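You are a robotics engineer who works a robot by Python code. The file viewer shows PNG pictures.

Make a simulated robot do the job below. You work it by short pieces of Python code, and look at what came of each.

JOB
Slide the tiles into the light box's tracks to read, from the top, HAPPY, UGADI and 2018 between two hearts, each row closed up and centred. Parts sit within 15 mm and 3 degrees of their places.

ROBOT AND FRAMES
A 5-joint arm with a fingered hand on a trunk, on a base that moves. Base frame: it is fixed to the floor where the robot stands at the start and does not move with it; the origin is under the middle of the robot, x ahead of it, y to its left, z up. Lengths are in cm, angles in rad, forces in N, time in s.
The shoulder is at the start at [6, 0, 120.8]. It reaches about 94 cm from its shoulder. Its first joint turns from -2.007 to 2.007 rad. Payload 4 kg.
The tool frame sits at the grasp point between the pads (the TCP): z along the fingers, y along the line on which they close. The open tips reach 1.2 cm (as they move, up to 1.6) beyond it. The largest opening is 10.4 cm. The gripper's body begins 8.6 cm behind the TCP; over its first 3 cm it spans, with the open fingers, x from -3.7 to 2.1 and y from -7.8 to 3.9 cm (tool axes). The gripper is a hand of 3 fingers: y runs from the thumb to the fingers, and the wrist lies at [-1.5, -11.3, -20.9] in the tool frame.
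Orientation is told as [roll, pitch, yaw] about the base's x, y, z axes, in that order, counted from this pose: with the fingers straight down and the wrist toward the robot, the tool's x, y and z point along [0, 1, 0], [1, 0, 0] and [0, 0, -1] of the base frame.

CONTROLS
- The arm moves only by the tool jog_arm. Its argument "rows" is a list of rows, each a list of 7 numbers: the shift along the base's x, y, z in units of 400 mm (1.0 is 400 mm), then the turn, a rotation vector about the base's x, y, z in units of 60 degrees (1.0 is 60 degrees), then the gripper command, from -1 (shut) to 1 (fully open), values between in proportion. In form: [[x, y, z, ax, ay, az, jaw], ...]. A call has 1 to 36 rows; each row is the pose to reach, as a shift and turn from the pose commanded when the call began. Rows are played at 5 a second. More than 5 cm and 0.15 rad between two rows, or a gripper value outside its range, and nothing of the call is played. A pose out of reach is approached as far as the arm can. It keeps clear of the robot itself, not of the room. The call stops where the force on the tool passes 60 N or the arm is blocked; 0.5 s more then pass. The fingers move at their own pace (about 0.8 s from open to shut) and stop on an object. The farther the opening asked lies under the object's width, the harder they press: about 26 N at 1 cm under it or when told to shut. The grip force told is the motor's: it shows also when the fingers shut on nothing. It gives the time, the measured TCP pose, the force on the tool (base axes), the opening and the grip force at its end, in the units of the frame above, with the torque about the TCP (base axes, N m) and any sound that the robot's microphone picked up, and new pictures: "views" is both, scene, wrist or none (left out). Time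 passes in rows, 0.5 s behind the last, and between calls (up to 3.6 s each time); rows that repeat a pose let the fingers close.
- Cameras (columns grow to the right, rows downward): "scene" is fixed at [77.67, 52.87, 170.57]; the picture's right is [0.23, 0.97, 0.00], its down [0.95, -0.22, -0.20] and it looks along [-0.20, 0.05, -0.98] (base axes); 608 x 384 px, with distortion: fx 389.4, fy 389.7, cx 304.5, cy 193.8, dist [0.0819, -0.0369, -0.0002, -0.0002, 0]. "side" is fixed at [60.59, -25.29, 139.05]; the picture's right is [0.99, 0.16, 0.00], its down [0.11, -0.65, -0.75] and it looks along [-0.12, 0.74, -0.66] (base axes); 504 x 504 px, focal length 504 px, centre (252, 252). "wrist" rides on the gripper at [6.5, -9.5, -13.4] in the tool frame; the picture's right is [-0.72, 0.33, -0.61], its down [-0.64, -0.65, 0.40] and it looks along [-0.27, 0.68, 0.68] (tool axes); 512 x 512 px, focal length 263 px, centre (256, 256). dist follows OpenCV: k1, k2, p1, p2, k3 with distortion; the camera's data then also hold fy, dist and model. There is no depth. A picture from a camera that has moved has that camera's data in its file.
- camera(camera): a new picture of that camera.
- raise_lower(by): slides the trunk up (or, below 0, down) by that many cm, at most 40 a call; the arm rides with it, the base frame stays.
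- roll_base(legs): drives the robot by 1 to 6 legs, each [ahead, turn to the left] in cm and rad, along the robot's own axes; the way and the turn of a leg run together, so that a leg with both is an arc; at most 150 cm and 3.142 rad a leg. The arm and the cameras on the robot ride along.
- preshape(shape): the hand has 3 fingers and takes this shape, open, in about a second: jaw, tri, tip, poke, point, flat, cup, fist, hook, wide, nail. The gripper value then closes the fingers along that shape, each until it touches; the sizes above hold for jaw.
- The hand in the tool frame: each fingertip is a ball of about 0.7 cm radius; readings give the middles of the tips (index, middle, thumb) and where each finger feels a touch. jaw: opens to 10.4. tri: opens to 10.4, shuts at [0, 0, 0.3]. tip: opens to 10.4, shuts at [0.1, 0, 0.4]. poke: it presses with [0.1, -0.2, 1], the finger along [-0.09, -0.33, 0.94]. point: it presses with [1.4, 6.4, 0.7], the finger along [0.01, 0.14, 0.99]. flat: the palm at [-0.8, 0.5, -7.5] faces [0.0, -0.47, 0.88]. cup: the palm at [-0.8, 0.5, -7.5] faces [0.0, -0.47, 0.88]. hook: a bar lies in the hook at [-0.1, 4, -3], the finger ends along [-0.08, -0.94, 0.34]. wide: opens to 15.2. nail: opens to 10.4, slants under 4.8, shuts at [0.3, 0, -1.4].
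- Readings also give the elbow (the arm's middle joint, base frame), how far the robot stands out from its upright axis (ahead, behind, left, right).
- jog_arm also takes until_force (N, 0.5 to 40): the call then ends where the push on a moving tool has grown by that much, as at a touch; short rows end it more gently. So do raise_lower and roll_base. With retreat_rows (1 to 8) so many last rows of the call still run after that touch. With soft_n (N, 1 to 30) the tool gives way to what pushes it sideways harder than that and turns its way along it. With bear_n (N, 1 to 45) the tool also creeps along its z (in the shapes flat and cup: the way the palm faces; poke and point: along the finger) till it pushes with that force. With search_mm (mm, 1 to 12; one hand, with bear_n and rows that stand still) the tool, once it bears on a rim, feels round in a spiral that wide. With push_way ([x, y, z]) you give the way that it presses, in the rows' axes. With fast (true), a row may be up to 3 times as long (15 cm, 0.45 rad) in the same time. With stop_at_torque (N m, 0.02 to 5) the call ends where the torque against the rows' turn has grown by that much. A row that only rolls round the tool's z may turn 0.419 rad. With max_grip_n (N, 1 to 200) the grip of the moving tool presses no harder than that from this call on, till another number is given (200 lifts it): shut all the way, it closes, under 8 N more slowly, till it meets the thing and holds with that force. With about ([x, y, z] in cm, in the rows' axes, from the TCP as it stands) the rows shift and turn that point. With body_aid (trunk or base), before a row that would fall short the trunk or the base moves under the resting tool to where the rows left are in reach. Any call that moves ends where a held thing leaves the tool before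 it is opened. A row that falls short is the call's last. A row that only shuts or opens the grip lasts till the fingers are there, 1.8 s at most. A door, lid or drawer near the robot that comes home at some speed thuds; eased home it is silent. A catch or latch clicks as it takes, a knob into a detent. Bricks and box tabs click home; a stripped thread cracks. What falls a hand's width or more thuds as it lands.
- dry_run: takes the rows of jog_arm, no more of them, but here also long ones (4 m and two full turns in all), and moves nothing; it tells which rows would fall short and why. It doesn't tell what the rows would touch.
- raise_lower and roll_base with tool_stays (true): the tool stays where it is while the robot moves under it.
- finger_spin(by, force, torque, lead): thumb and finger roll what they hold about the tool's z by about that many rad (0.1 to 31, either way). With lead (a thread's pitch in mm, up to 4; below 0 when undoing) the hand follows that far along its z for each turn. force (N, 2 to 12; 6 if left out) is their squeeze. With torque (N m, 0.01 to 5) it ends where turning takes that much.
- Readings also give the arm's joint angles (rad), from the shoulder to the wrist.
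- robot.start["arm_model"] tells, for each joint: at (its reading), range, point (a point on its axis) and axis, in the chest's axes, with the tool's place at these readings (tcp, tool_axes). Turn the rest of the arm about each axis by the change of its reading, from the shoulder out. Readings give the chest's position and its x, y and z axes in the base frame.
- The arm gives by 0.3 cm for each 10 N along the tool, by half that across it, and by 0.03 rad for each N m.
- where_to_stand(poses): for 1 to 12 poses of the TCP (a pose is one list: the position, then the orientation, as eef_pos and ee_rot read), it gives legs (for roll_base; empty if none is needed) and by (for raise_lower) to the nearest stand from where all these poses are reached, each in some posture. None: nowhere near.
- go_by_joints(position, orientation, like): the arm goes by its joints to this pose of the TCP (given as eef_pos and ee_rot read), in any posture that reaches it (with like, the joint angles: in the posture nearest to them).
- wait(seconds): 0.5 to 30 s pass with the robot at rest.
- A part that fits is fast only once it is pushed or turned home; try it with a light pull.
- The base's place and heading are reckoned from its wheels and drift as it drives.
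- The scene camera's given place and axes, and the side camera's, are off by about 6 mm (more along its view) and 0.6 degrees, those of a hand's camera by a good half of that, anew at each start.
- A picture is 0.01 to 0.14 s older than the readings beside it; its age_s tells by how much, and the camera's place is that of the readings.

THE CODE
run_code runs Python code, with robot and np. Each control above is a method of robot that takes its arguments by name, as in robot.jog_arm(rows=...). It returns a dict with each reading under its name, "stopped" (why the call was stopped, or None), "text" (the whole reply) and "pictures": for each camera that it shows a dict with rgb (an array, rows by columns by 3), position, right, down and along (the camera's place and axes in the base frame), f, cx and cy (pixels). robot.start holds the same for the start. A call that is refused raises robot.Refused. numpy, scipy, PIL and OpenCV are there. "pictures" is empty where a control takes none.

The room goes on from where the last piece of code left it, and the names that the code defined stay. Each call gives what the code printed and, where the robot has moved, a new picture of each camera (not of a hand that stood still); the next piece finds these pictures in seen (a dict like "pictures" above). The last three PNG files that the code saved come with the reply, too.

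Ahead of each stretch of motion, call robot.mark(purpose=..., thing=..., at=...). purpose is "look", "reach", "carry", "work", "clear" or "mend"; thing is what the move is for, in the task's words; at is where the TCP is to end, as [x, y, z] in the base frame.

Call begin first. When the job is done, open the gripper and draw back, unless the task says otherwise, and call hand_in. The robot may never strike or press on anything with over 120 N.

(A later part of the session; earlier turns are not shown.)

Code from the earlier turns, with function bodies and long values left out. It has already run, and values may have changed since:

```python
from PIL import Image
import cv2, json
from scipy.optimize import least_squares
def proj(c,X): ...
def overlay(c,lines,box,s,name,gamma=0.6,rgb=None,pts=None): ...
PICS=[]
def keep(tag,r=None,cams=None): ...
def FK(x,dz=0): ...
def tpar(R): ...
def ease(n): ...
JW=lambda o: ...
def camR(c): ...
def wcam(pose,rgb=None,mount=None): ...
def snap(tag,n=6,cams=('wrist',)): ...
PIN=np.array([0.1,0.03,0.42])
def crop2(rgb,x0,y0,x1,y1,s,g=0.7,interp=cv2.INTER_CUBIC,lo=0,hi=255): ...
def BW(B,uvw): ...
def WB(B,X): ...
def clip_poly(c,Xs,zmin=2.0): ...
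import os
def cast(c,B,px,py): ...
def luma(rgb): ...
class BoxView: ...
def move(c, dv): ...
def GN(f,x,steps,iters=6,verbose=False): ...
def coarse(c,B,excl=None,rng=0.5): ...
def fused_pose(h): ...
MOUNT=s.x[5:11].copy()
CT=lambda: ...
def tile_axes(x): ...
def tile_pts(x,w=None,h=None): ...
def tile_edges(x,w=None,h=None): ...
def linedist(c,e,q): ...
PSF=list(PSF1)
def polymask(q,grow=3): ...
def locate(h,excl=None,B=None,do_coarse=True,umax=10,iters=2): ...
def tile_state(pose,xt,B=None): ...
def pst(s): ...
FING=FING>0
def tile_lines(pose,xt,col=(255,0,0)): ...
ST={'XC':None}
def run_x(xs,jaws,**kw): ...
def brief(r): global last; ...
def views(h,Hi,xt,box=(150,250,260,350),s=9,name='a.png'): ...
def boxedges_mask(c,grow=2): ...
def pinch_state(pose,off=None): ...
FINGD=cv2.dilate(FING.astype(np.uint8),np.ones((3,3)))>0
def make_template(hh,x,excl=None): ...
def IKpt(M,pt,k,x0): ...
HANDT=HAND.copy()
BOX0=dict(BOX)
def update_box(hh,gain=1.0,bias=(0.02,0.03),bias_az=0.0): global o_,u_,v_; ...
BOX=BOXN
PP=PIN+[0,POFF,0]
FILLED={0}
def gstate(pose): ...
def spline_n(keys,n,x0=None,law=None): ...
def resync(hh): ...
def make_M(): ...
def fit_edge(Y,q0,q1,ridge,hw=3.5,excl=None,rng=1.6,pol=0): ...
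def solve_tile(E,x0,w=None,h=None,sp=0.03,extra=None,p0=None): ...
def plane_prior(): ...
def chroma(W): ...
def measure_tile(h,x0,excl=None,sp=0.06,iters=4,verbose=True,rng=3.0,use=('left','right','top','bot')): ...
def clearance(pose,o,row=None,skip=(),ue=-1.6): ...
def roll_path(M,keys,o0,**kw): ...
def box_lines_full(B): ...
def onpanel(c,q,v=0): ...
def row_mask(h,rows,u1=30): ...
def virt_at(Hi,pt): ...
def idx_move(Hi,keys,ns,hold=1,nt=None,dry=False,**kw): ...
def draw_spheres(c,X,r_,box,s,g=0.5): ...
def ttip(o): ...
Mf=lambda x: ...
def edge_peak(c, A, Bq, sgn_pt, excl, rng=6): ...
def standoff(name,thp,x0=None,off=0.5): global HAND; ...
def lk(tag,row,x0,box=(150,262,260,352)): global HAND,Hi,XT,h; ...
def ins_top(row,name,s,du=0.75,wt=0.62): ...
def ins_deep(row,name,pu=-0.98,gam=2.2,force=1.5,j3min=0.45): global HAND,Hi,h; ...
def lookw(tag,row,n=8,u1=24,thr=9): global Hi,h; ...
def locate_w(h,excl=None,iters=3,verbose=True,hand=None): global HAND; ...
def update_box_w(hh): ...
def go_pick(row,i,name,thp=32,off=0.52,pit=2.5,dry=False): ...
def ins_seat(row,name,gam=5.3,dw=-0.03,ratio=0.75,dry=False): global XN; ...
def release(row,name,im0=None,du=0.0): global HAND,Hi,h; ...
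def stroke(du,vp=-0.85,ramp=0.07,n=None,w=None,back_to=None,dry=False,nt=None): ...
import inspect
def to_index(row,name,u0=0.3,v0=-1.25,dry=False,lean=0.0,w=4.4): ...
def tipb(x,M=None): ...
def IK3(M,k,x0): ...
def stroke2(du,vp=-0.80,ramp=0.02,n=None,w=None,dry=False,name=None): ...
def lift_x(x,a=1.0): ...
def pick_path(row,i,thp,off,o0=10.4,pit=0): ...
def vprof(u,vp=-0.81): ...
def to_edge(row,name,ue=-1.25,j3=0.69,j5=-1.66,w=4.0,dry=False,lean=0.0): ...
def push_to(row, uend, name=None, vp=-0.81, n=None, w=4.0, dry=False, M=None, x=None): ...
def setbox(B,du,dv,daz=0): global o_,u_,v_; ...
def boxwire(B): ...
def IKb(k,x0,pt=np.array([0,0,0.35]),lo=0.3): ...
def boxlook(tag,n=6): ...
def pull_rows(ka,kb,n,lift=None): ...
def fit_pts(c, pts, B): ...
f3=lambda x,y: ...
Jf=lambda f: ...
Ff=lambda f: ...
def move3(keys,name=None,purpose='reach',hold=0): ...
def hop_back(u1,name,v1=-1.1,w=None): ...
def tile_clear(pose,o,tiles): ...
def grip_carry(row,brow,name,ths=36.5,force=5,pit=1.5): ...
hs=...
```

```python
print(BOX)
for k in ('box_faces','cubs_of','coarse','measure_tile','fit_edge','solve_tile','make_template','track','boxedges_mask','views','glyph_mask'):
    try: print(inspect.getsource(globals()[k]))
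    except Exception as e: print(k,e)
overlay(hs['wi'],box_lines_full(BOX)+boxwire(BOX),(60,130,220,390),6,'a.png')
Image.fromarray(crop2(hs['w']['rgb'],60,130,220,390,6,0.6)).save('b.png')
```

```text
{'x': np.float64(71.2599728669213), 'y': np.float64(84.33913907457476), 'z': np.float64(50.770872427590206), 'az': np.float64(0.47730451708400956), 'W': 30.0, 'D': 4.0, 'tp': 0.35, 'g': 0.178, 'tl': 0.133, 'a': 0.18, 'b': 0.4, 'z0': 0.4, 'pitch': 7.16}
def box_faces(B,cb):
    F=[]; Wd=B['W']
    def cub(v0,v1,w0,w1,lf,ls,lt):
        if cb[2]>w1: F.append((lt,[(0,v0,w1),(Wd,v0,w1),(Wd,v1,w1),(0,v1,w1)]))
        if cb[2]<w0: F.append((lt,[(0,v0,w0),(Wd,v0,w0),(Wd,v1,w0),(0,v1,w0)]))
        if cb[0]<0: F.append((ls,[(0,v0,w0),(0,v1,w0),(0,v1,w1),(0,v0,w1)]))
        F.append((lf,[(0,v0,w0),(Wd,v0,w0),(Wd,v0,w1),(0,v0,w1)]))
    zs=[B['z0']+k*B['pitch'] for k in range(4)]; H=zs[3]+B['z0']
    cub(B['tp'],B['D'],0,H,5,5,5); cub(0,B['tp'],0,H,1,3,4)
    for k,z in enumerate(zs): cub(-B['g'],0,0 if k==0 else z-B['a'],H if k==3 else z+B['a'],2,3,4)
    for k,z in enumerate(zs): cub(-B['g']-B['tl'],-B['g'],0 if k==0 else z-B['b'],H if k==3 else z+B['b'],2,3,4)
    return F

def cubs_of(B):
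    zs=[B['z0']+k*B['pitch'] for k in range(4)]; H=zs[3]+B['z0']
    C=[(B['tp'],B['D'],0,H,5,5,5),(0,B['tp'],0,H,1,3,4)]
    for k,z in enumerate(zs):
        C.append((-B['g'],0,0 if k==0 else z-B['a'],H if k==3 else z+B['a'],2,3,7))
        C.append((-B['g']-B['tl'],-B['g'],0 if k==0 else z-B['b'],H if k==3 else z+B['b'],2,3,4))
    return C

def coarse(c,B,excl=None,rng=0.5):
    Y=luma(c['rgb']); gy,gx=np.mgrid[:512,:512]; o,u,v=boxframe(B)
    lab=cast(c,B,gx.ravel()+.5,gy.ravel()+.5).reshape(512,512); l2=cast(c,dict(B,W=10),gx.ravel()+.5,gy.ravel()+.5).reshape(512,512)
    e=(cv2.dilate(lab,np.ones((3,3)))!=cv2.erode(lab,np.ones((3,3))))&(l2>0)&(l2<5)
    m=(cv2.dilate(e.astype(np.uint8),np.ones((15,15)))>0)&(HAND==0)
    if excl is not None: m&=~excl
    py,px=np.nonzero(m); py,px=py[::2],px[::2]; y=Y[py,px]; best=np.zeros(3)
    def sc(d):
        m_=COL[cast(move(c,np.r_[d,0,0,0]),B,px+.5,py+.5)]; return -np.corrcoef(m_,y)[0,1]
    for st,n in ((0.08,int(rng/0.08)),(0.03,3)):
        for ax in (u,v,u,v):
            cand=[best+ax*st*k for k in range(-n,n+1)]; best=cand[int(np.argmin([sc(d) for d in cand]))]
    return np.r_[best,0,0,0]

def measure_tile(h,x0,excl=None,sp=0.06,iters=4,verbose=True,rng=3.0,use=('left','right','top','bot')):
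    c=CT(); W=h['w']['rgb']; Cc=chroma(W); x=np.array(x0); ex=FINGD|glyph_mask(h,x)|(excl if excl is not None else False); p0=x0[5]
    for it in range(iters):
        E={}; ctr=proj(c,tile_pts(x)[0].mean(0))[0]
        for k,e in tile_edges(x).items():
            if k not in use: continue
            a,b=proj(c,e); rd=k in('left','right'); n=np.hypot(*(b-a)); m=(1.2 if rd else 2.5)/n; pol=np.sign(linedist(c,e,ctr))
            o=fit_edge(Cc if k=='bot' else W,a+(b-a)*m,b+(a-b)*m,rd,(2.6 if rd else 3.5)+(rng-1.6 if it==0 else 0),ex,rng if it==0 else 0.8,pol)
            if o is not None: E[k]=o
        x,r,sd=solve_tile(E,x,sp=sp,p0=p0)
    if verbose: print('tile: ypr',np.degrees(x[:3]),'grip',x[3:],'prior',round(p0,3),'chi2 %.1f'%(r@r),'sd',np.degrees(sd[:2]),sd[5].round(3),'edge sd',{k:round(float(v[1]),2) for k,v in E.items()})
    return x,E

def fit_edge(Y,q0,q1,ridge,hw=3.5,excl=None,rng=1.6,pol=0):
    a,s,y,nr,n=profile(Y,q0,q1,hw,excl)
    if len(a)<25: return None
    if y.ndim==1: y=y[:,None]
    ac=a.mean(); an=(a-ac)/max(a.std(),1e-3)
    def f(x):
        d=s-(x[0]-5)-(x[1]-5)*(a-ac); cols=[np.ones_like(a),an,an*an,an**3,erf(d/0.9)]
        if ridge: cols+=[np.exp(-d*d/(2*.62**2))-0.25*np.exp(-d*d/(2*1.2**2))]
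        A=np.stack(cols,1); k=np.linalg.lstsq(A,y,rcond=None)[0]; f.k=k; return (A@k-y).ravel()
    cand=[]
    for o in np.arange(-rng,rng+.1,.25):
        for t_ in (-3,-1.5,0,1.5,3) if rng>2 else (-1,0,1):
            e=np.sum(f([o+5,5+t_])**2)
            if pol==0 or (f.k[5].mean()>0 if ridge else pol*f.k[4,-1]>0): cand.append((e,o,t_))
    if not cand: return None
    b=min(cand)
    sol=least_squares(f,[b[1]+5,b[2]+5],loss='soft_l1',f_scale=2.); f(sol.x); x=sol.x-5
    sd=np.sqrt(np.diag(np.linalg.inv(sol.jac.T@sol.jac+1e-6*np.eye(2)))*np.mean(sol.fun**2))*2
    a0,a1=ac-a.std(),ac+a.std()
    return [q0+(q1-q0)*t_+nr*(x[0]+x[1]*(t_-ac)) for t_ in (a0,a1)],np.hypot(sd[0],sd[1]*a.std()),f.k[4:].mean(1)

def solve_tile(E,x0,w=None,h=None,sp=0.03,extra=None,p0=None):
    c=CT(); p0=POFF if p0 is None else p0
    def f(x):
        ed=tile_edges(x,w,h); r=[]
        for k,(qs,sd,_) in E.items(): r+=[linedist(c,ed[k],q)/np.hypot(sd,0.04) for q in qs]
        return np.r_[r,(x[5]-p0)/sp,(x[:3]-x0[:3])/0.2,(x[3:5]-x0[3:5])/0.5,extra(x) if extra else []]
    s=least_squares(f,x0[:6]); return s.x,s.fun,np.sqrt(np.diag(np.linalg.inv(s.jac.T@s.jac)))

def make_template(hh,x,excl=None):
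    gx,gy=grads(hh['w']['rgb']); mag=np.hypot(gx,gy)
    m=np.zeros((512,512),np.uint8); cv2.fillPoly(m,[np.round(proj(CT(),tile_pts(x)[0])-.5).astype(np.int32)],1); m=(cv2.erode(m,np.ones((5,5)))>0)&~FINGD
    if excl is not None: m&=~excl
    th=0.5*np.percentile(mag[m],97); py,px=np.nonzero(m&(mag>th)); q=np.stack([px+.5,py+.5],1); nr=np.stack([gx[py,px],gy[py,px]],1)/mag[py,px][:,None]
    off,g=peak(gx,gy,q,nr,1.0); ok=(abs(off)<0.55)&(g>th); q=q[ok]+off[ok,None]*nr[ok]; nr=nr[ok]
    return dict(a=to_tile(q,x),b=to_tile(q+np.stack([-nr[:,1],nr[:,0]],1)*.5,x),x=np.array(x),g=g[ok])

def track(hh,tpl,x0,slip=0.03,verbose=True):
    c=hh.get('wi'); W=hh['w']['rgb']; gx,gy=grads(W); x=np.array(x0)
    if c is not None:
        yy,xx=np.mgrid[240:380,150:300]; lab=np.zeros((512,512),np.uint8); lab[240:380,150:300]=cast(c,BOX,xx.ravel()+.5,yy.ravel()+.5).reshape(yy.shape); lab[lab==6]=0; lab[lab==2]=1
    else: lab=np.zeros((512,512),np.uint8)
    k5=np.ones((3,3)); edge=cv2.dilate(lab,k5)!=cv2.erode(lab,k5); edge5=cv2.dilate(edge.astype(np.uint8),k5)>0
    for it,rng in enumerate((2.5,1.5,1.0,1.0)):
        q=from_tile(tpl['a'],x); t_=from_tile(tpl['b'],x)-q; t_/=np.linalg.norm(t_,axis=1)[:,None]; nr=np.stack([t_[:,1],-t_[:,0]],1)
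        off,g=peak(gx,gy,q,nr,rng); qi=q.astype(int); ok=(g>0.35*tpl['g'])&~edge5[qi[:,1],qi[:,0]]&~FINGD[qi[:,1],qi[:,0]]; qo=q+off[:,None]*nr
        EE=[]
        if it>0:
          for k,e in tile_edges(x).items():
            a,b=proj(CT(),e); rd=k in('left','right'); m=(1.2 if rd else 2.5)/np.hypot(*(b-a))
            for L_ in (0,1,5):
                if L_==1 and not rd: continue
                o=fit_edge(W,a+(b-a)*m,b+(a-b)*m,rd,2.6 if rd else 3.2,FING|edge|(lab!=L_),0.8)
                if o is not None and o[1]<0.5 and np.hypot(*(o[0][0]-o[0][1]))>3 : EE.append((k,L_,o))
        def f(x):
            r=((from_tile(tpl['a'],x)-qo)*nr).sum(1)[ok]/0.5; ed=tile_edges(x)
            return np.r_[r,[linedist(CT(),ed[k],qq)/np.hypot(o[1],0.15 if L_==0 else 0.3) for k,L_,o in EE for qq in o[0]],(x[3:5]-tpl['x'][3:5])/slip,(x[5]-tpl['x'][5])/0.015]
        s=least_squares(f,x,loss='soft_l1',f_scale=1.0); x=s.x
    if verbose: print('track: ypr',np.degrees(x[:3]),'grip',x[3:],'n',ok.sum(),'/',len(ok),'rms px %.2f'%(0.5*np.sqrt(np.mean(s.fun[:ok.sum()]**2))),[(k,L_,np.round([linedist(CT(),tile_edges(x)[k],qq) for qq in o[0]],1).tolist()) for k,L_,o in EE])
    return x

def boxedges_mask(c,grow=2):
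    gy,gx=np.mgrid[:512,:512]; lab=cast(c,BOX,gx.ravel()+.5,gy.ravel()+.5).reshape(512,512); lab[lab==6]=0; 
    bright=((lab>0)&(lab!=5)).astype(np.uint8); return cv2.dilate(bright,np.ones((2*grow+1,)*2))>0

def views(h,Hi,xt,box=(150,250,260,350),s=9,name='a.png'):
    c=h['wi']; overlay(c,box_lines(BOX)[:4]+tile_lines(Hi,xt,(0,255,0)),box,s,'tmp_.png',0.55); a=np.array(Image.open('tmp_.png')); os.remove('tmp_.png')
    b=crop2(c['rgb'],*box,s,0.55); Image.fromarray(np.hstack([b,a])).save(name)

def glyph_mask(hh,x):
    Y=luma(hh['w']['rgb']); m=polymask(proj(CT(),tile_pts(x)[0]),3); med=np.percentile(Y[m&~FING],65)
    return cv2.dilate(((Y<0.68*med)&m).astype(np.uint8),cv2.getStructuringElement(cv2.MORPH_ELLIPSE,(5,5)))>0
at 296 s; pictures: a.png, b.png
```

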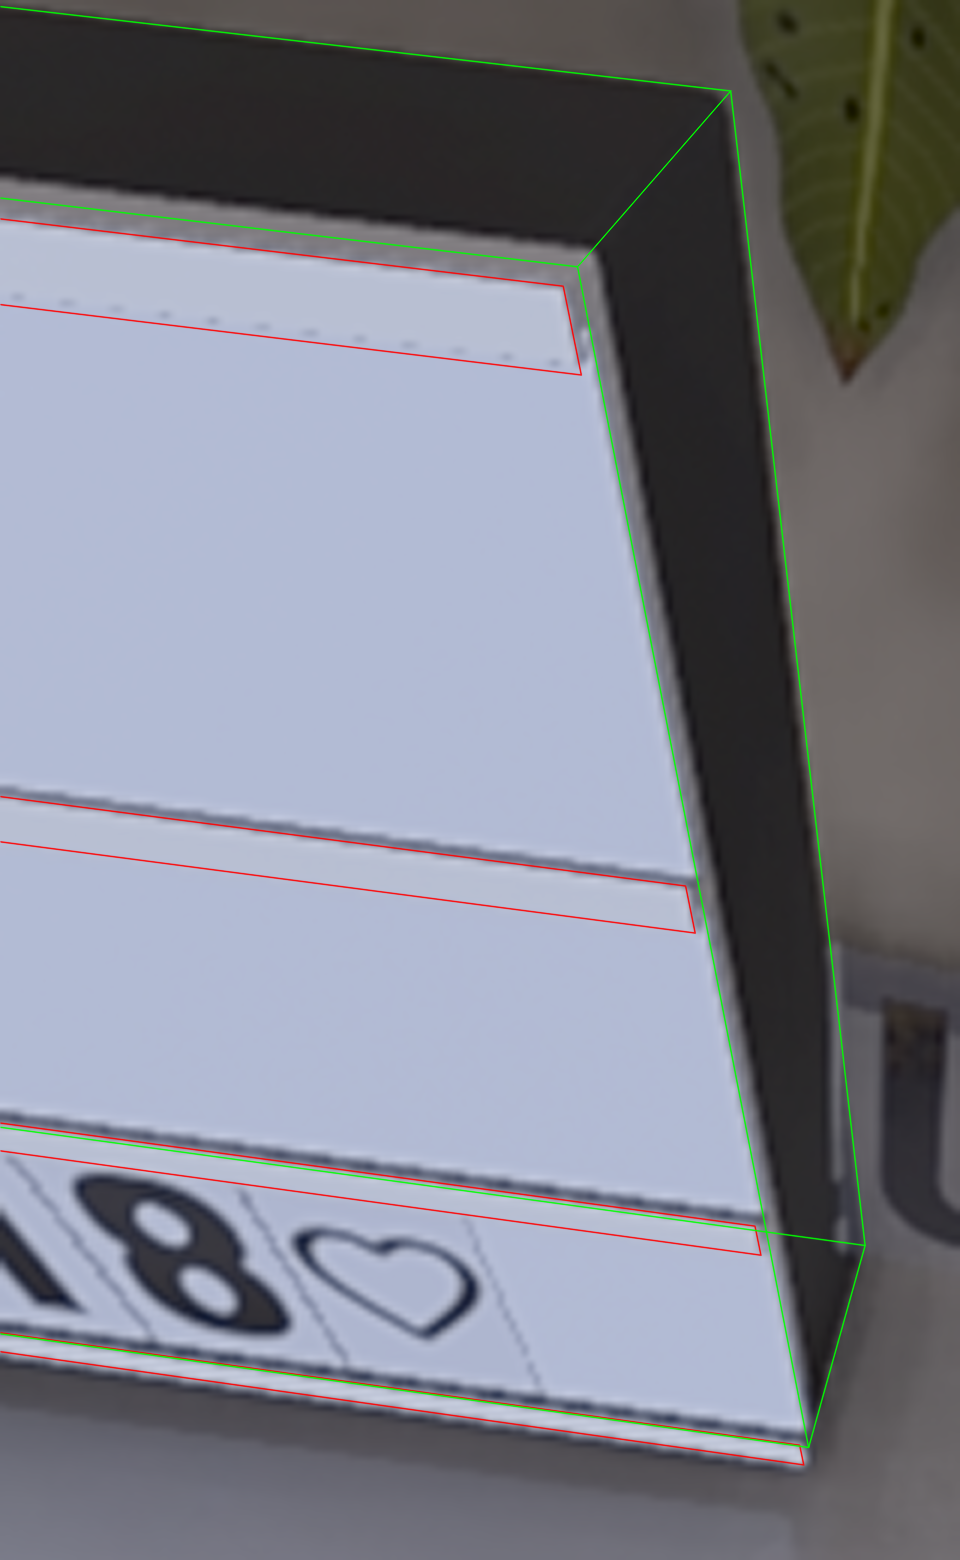

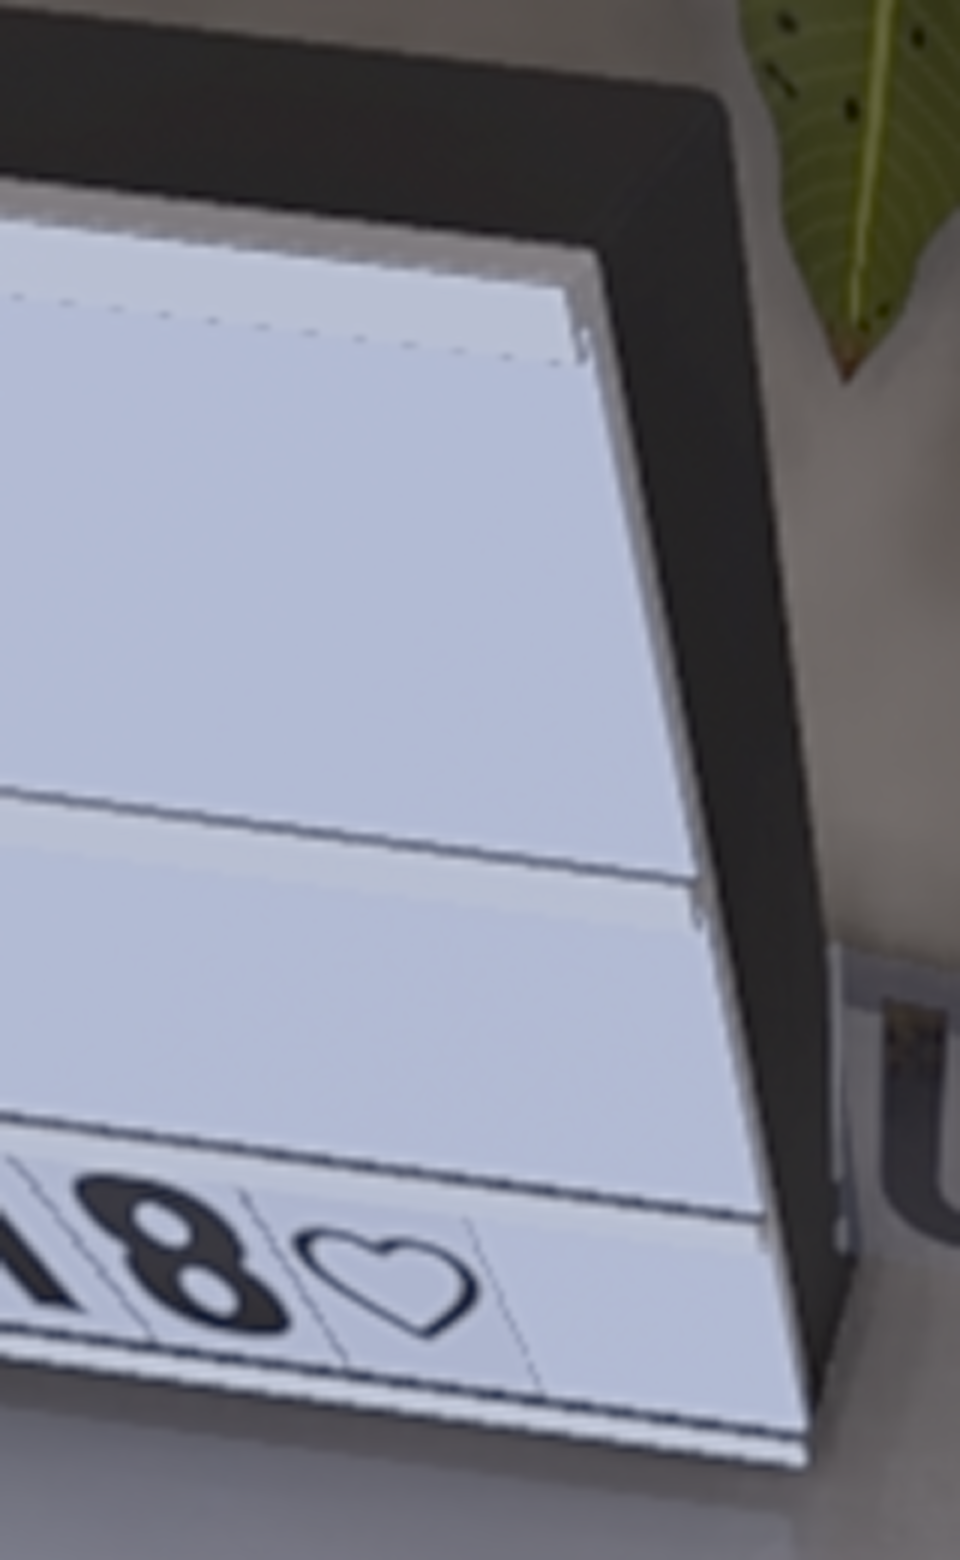

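```python
def setbox0(du,dv,az):
    setbox(BOX0,du,dv,az-np.degrees(BOX0['az']))
setbox0(0.27,1.134,27.16)
def top_mask(hh,w0=20.8):
    c=wcam(fused_pose(hh),None,MOUNT); ex=np.zeros((512,512),bool)
    for P_ in ([(-1,-0.3,w0),(30,-0.3,w0),(30,-0.3,24),(-1,-0.3,24)],[(-1,-0.3,22.3),(30,-0.3,22.3),(30,5,22.3),(-1,5,22.3)],[(0,0,w0),(0,5,w0),(0,5,24),(0,0,24)]):
        q=clip_poly(c,BW(BOX,P_))
        if len(q)>2: ex|=polymask(proj(c,q),3)
    return ex
x0=np.array([.17,-.03,np.radians(22.1-32),0.42,1.15,plane_prior()]); HAND=HANDT
TM=polymask(proj(CT(),tile_pts(x0)[0]),6)
Hi=locate(hs,TM|row_mask(hs,FILLED)); Hi=locate(hs,TM|row_mask(hs,FILLED)|top_mask(hs)); Hi=locate(hs,TM|row_mask(hs,FILLED)|top_mask(hs),umax=25); Hi=locate(hs,TM|row_mask(hs,FILLED)|top_mask(hs,16.5))
print(MOUNT,PSF)
```

```text
locate: rms 4.9 pinch in box [-4.9  -1.35 14.21] img-fused [-0.056 -0.345  0.277] rot [ 0.253 -0.392 -0.189]
locate: rms 4.9 pinch in box [-4.859 -1.28  14.119] img-fused [-0.016 -0.275  0.186] rot [ 0.176 -0.252 -0.227]
locate: rms 5.4 pinch in box [-4.873 -1.318 14.157] img-fused [-0.03  -0.313  0.224] rot [ 0.113 -0.355 -0.331]
locate: rms 4.9 pinch in box [-4.866 -1.319 14.168] img-fused [-0.022 -0.314  0.235] rot [ 0.136 -0.35  -0.276]
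[ 0.07   0.009  0.235  0.004  0.001 -0.002] [np.float64(0.6714841876772257), np.float64(0.832836263120307), np.float64(1.0583983584466823)]
at 296 s; pictures: none, as the robot has not moved
```

```python
locate_free=locate
def locate(h,excl=None,B=None,do_coarse=True,umax=10,iters=2):
    B=B or BOX; c=wcam(fused_pose(h),h['w']['rgb'],MOUNT); ex=top_mask(h,21.0)|(excl if excl is not None else False)
    D0=np.r_[0,0,0,np.radians([0.06,-0.10,-0.08])]; dv=coarse(c,B,ex)+D0
    for rep_ in range(iters):
        bv=BoxView(c['rgb'],move(c,dv),B,ex,umax)
        def f(x):
            r=bv.res(move(c,x),B,PSF); r=r/(1+(r/12)**2)**.25
            return np.r_[r/40,(x-D0)/[.3,.3,.03,.0008,.0008,.003]]
        dv,r,J=GN(f,dv,[.015]*3+[.0008]*3,4)
    c2=move(c,dv); ct=CT(); R=camR(c2)@camR(ct).T; p=c2['position']-R@ct['position']
    h['img']=(p,R); h['wi']=c2; pf,Rf=fused_pose(h)
    print('locate: rms %.1f'%(np.sqrt(np.mean(r[:-6]**2))*40),'pinch in box',WB(B,p+R@PIN),'img-fused',WB(B,p+R@PIN)-WB(B,pf+Rf@PIN),'rot',np.degrees(dv[3:]))
    return p,R
Hi=locate(hs,TM|row_mask(hs,FILLED))
def fit_corners(Q,p0):
    # Q: picture points of T, B, BR, TR
    s=least_squares(lambda x:np.r_[((proj(CT(),tile_pts(x)[0])-Q)/0.4).ravel(),(x[5]-p0)/0.05],x0); return s.x,s.fun
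Q=np.array([(193,177),(201,592),(530,662),(611,279)])/8+[175,265]
x1,r_=fit_corners(Q,plane_prior()); print(np.degrees(x1[:3]),x1[3:],r_)
def darkedge_mask(c):
    gy,gx=np.mgrid[:512,:512]; lab=cast(c,BOX,gx.ravel()+.5,gy.ravel()+.5).reshape(512,512); m=((lab>0)&(lab!=6)).astype(np.uint8)
    return (cv2.dilate(m,np.ones((5,5)))>0)&~(cv2.erode(m,np.ones((7,7)))>0)
x,E=measure_tile(hs,x1,boxedges_mask(hs['wi'],2),sp=0.06,rng=1.0,iters=3,use=('right','top','bot')); print(E.keys())
x2,E2=measure_tile(hs,x1,boxedges_mask(hs['wi'],2),sp=0.06,rng=1.0,iters=3)
pst(tile_state(Hi,x1)); pst(tile_state(Hi,x2)); views(hs,Hi,x2,(175,265,275,360),8)
```

```text
locate: rms 5.2 pinch in box [-4.814 -1.192 14.012] img-fused [ 0.029 -0.187  0.079] rot [ 0.064 -0.095 -0.233]
[ 8.569 -3.04  -9.892] [0.361 1.046 0.034] [-0.374  0.927 -0.03  -1.168 -0.049  1.132  0.414 -0.822  0.221]
tile: ypr [ 9.212 -2.566 -9.544] grip [0.391 1.052 0.034] prior 0.034 chi2 0.0 sd [0.734 2.472] 0.06 edge sd {'right': 0.14, 'bot': 0.11}
dict_keys(['right', 'bot'])
tile: ypr [ 9.212 -2.566 -9.544] grip [0.391 1.052 0.034] prior 0.034 chi2 0.0 sd [0.734 2.472] 0.06 edge sd {'right': 0.14, 'bot': 0.11}
  T [-1.841 -0.975 15.263]  B [-1.399 -0.863  8.639]  BR [-4.8  -1.09  8.41]  TR [-5.25 -1.2  15.03]  P [-4.816 -1.158 14.012]  gamma 3.87  yaw -3.77  pitch 0.71
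  T [-1.875 -1.018 15.282]  B [-1.401 -0.837  8.662]  BR [-4.81 -1.03  8.41]  TR [-5.28 -1.21 15.03]  P [-4.816 -1.158 14.013]  gamma 4.18  yaw -3.21  pitch 1.33
at 296 s; pictures: a.png
```

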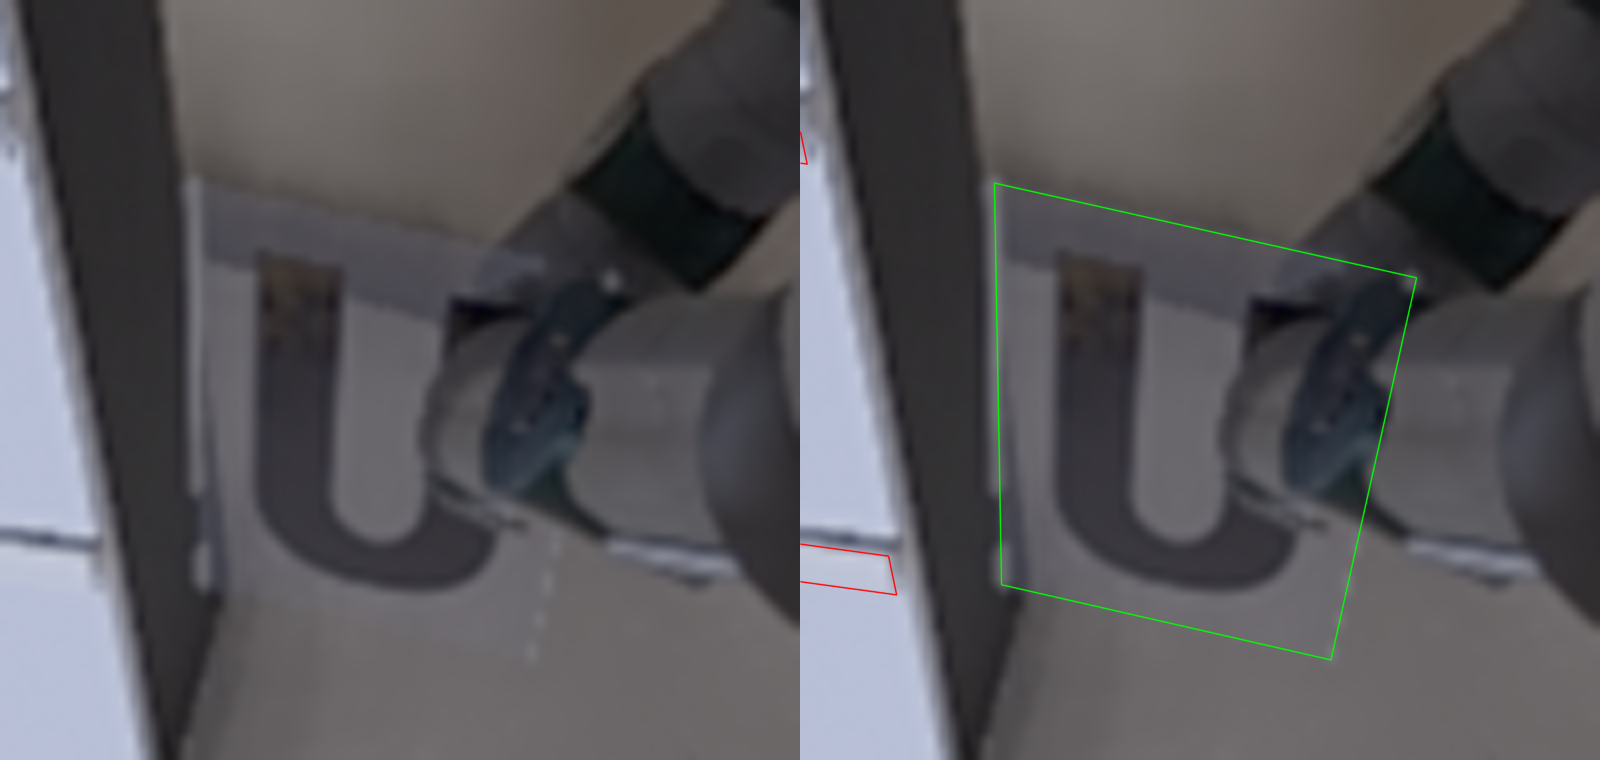

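```python
def glyph_mask(hh,x):
    Y=luma(hh['w']['rgb']); C_,_=tile_pts(x); ctr=C_.mean(0); TR_,l,n,uu=tile_axes(x)
    inner=np.array([c_-0.25*l*np.sign((c_-ctr)@l)-0.45*uu*np.sign((c_-ctr)@uu) for c_ in C_]); m=polymask(proj(CT(),inner),0); med=np.percentile(Y[m&~FING],70)
    return cv2.dilate(((Y<0.62*med)&m).astype(np.uint8),cv2.getStructuringElement(cv2.MORPH_ELLIPSE,(3,3)))>0
for ex in (None,darkedge_mask(hs['wi'])):
    x2,E2=measure_tile(hs,x1,ex,sp=0.06,rng=1.0,iters=3); pst(tile_state(Hi,x2))
x2,E2=measure_tile(hs,x1,None,sp=0.06,rng=1.0,iters=3)
views(hs,Hi,x2,(185,275,265,355),11)
print([np.round(proj(CT(),tile_pts(x2)[0])-Q,2)])
```

```text
tile: ypr [ 9.644 -3.094 -9.592] grip [0.384 1.181 0.024] prior 0.034 chi2 0.3 sd [0.871 0.978] 0.055 edge sd {'left': 0.1, 'right': 0.14, 'bot': 0.18}
  T [-1.874 -1.048 15.407]  B [-1.405 -0.92   8.785]  BR [-4.81 -1.08  8.54]  TR [-5.28 -1.21 15.16]  P [-4.815 -1.168 14.012]  gamma 4.1  yaw -2.7  pitch 0.92
tile: ypr [ 9.003 -4.097 -9.622] grip [0.384 1.378 0.02 ] prior 0.034 chi2 1.8 sd [0.757 2.146] 0.059 edge sd {'left': 1.11, 'right': 0.14, 'bot': 0.11}
  T [-1.89  -1.004 15.604]  B [-1.414 -1.003  8.981]  BR [-4.82 -1.19  8.74]  TR [-5.3  -1.19 15.36]  P [-4.815 -1.171 14.012]  gamma 4.11  yaw -3.16  pitch -0.21
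tile: ypr [ 9.644 -3.094 -9.592] grip [0.384 1.181 0.024] prior 0.034 chi2 0.3 sd [0.871 0.978] 0.055 edge sd {'left': 0.1, 'right': 0.14, 'bot': 0.18}
[array([[-0.11, -0.16],
       [-0.25, -0.75],
       [ 0.16, -0.42],
       [ 0.85, -1.42]])]
at 296 s; pictures: a.png
```

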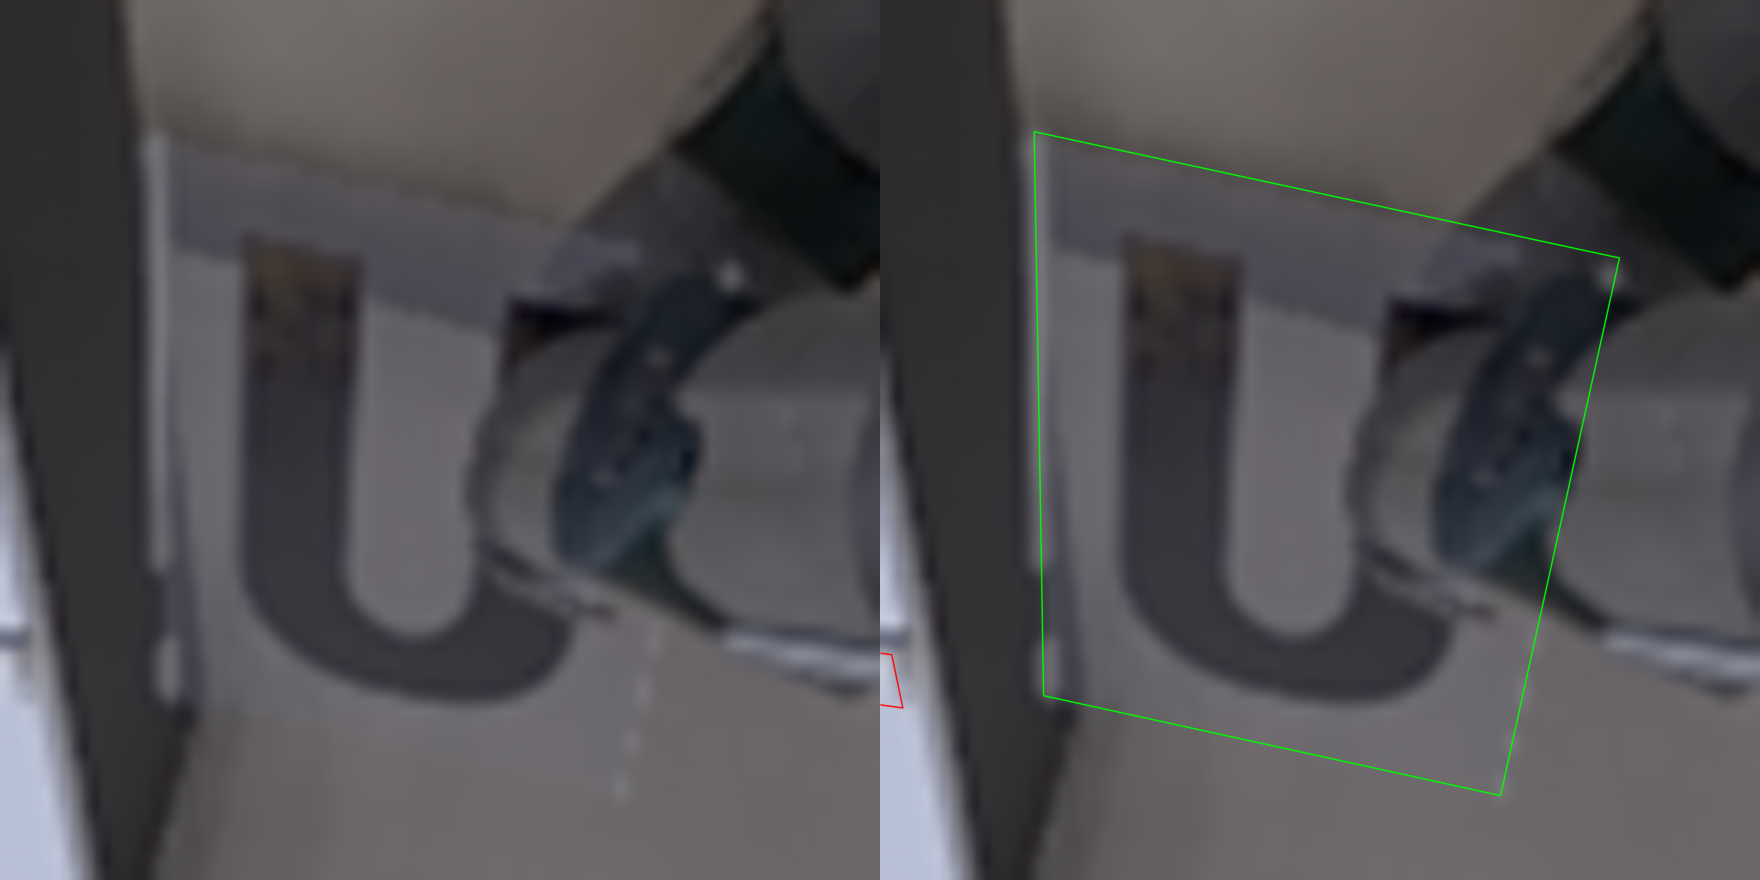

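```python
def measure_tile(h,x0,excl=None,sp=0.06,iters=4,verbose=True,rng=3.0,use=('left','right','top','bot')):
    c=CT(); W=h['w']['rgb']; Cc=chroma(W); x=np.array(x0); p0=x0[5]
    for it in range(iters):
        ex=FINGD|glyph_mask(h,x)|(excl if excl is not None else False)
        E={}; ctr=proj(c,tile_pts(x)[0].mean(0))[0]
        for k,e in tile_edges(x).items():
            if k not in use: continue
            a,b=proj(c,e); rd=k in('left','right'); n=np.hypot(*(b-a)); m=(1.2 if rd else 2.5)/n; pol=np.sign(linedist(c,e,ctr))
            args=(a+(b-a)*m,b+(a-b)*m,rd,(2.6 if rd else 3.5)+(max(rng-1.6,0) if it==0 else 0),ex,rng if it==0 else 0.8,pol)
            o=fit_edge(Cc if k in('bot','top') else W,*args)
            if k=='top' and it>0 and o is not None:
                o2=fit_edge(W,*args[:-1],0)
                if o2 is not None and o2[1]<o[1] and np.abs(np.array(o2[0])-o[0]).max()<0.7: o=o2
            if o is not None: E[k]=o
        x,r,sd=solve_tile(E,x,sp=sp,p0=p0)
    if verbose: print('tile: ypr',np.degrees(x[:3]),'grip',x[3:],'prior',round(p0,3),'chi2 %.1f'%(r@r),'sd',np.degrees(sd[:2]),sd[5].round(3),'edge sd',{k:round(float(v[1]),2) for k,v in E.items()})
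    return x,E
x2,E2=measure_tile(hs,x1,None,sp=0.06,rng=1.5,iters=4); pst(tile_state(Hi,x2))
x3,E3=measure_tile(hs,x0,None,sp=0.06,rng=3.0,iters=4); pst(tile_state(Hi,x3))
views(hs,Hi,x2,(185,275,265,355),11)
```

```text
tile: ypr [ 9.885 -2.747 -9.478] grip [0.391 1.133 0.013] prior 0.034 chi2 0.3 sd [0.444 0.19 ] 0.038 edge sd {'left': 0.11, 'right': 0.14, 'top': 0.11, 'bot': 0.18}
  T [-1.879 -1.076 15.364]  B [-1.4   -0.902  8.743]  BR [-4.81 -1.05  8.49]  TR [-5.29 -1.23 15.11]  P [-4.815 -1.179 14.012]  gamma 4.2  yaw -2.51  pitch 1.31
tile: ypr [ 9.899 -2.744 -9.462] grip [0.393 1.138 0.01 ] prior 0.022 chi2 0.2 sd [0.465 0.201] 0.039 edge sd {'left': 0.11, 'right': 0.14, 'top': 0.11, 'bot': 0.2}
  T [-1.881 -1.08  15.369]  B [-1.4   -0.906  8.749]  BR [-4.81 -1.06  8.5 ]  TR [-5.29 -1.23 15.12]  P [-4.815 -1.182 14.012]  gamma 4.21  yaw -2.5  pitch 1.32
at 296 s; pictures: a.png
```

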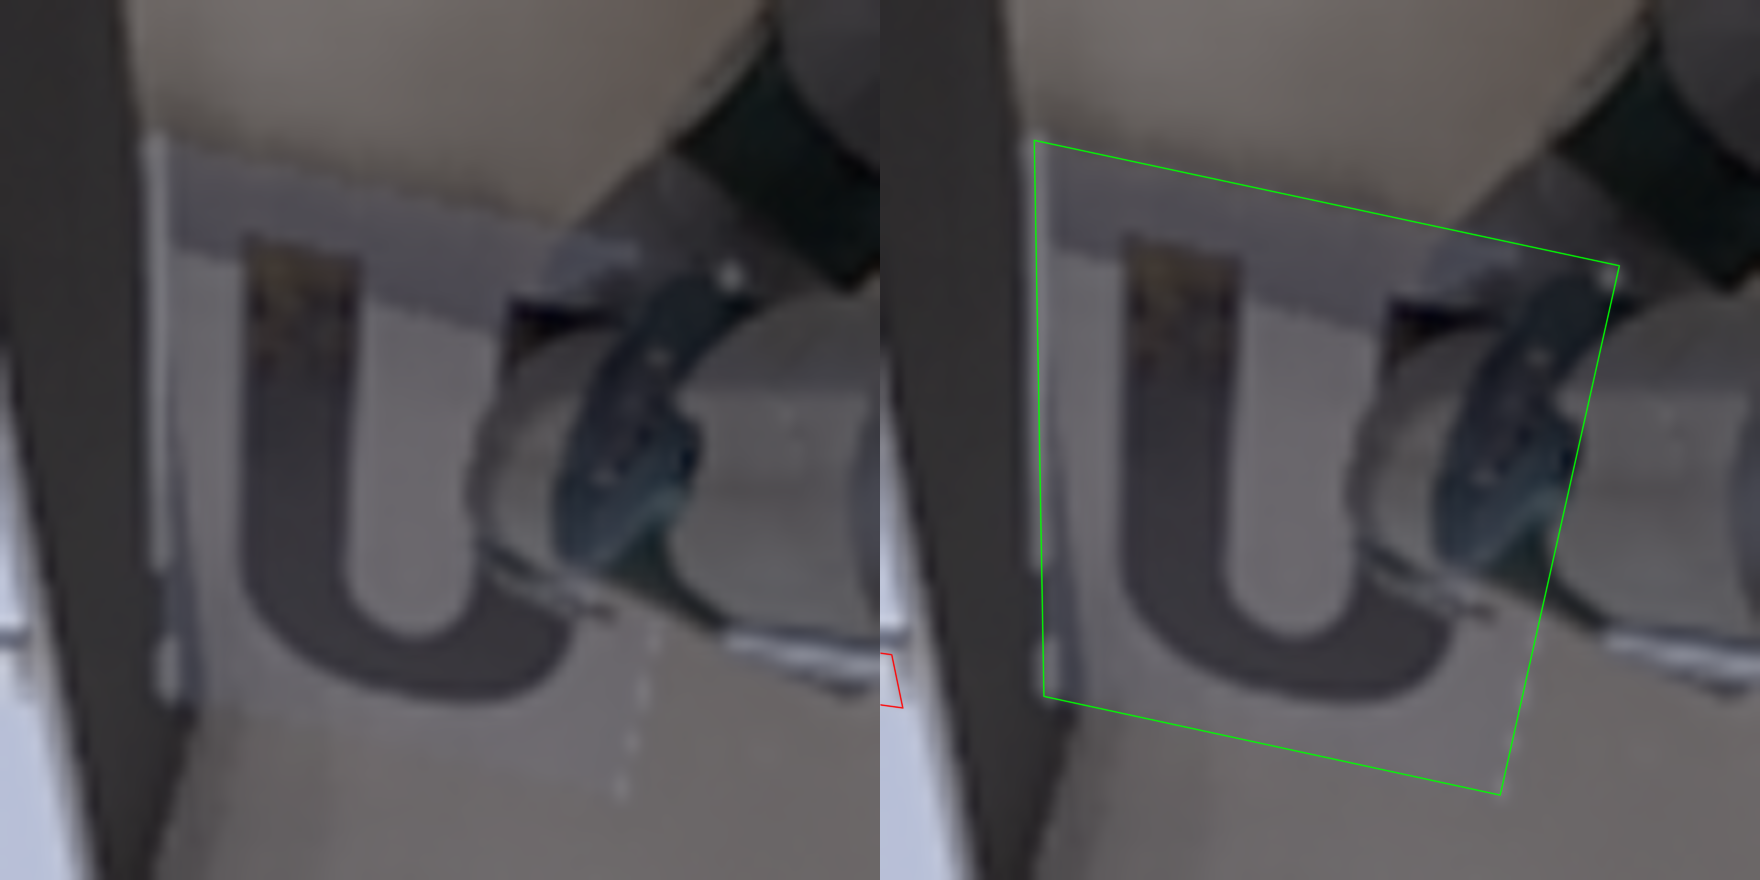

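```python
def standoff(name,thp,x0=None,off=0.5):
    global HAND
    HAND=HANDT; hh=snap('standoff '+name,24); x0=np.array([.17,-.03,np.radians(22.6-thp),off,1.15,plane_prior()]) if x0 is None else x0
    TM=polymask(proj(CT(),tile_pts(x0)[0]),6); Hi=locate(hh,TM|row_mask(hh,FILLED)); resync(hh); Hi=update_box(hh,1.0,bias=(0.05,-0.05))
    x,E=measure_tile(hh,x0,boxedges_mask(hh['wi'],2),sp=0.06,rng=3.0,iters=4); hh['xt']=x; hh['E']=E
    print('pinch',pinch_state(Hi,x[5])); pst(tile_state(Hi,x)); views(hh,Hi,x,(175,265,275,360),8)
    return hh,Hi,x,tpl_of(hh,x)
def tpl_of(hh,x): return make_template(hh,x,~(cv2.dilate(glyph_mask(hh,x).astype(np.uint8),np.ones((3,3)))>0))
def views(h,Hi,xt,box=(150,250,260,350),s=9,name='a.png'):
    c=h['wi']; L=[(BW(BOX,[(9,-0.31,7.16*k),(0,-0.31,7.16*k),(0,-0.31,7.16*k+0.8),(9,-0.31,7.16*k+0.8)]),(255,0,0)) for k in range(4) if (BW(BOX,(0,0,7.16*k))-c['position'])@c['along']>4]
    overlay(c,L+tile_lines(Hi,xt,(0,255,0)),box,s,'tmp_.png',0.55); a=np.array(Image.open('tmp_.png')); os.remove('tmp_.png')
    b=crop2(c['rgb'],*box,s,0.55); Image.fromarray(np.hstack([b,a])).save(name)
Hi=update_box(hs,1.0,bias=(0.05,-0.08)); XT=x2; hs['xt']=x2; TPL=tpl_of(hs,XT); print(len(TPL['g']))
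FLOOR=0.63
s=ins_seat(1,'U',dw=0.02)
```

```text
box now: shift [0.296 1.22 ] az 27.39
142
natural yaw -2.4 pitch 1.8, press to B.v 0.22 hand [ 37.806   1.647 -12.822] j3 0.9030897350358288
t 298.5 stop None F [1.1, -0.8, 1.1] T [0.01, 0.01, -0.01] open 0.0 4.6 tips [[0.1, 0.47, 0.39], [-0.93, -0.31, -5.68], [0.04, -0.75, 0.31]] {'touch': [[0.12, -0.01, 0.3], None, [0.12, -0.13, 0.44]]}
planned:
  T [-0.275  0.017 14.449]  B [0.33  0.225 7.84 ]  BR [-3.07  0.08  7.52]  TR [-3.68 -0.13 14.13]  P [-3.185 -0.079 13.041]  gamma 5.3  yaw -2.49  pitch 1.56
locate: rms 6.9 pinch in box [-3.205 -0.138 13.134] img-fused [ 0.034 -0.057  0.109] rot [ 0.054 -0.067 -0.083]
track: ypr [14.622 -5.509 -8.294] grip [0.4   1.288 0.028] n 92 / 142 rms px 0.27 [('left', 1, [-0.7, -1.4]), ('right', 0, [0.1, 0.2]), ('top', 0, [-2.0, -0.4]), ('top', 5, [0.2, 0.4]), ('bot', 0, [-0.2, 0.1]), ('bot', 5, [-0.6, -0.3])]
  T [-0.336 -0.242  7.568]  B [ 0.35  -0.276  0.964]  P [-3.204 -0.11   5.974]  gamma 5.94  yaw 2.63  pitch -0.03
  natural:
  T [-0.292 -0.027  7.375]  B [0.298 0.169 0.764]  P [-3.205 -0.125  5.974]  gamma 5.17  yaw -2.48  pitch 1.47
  wb0 0.927 F [-1.216  0.609  1.1  ] hand [ 37.658   1.575 -12.877]
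at 299 s; pictures: scene, wrist, side, a.png
```

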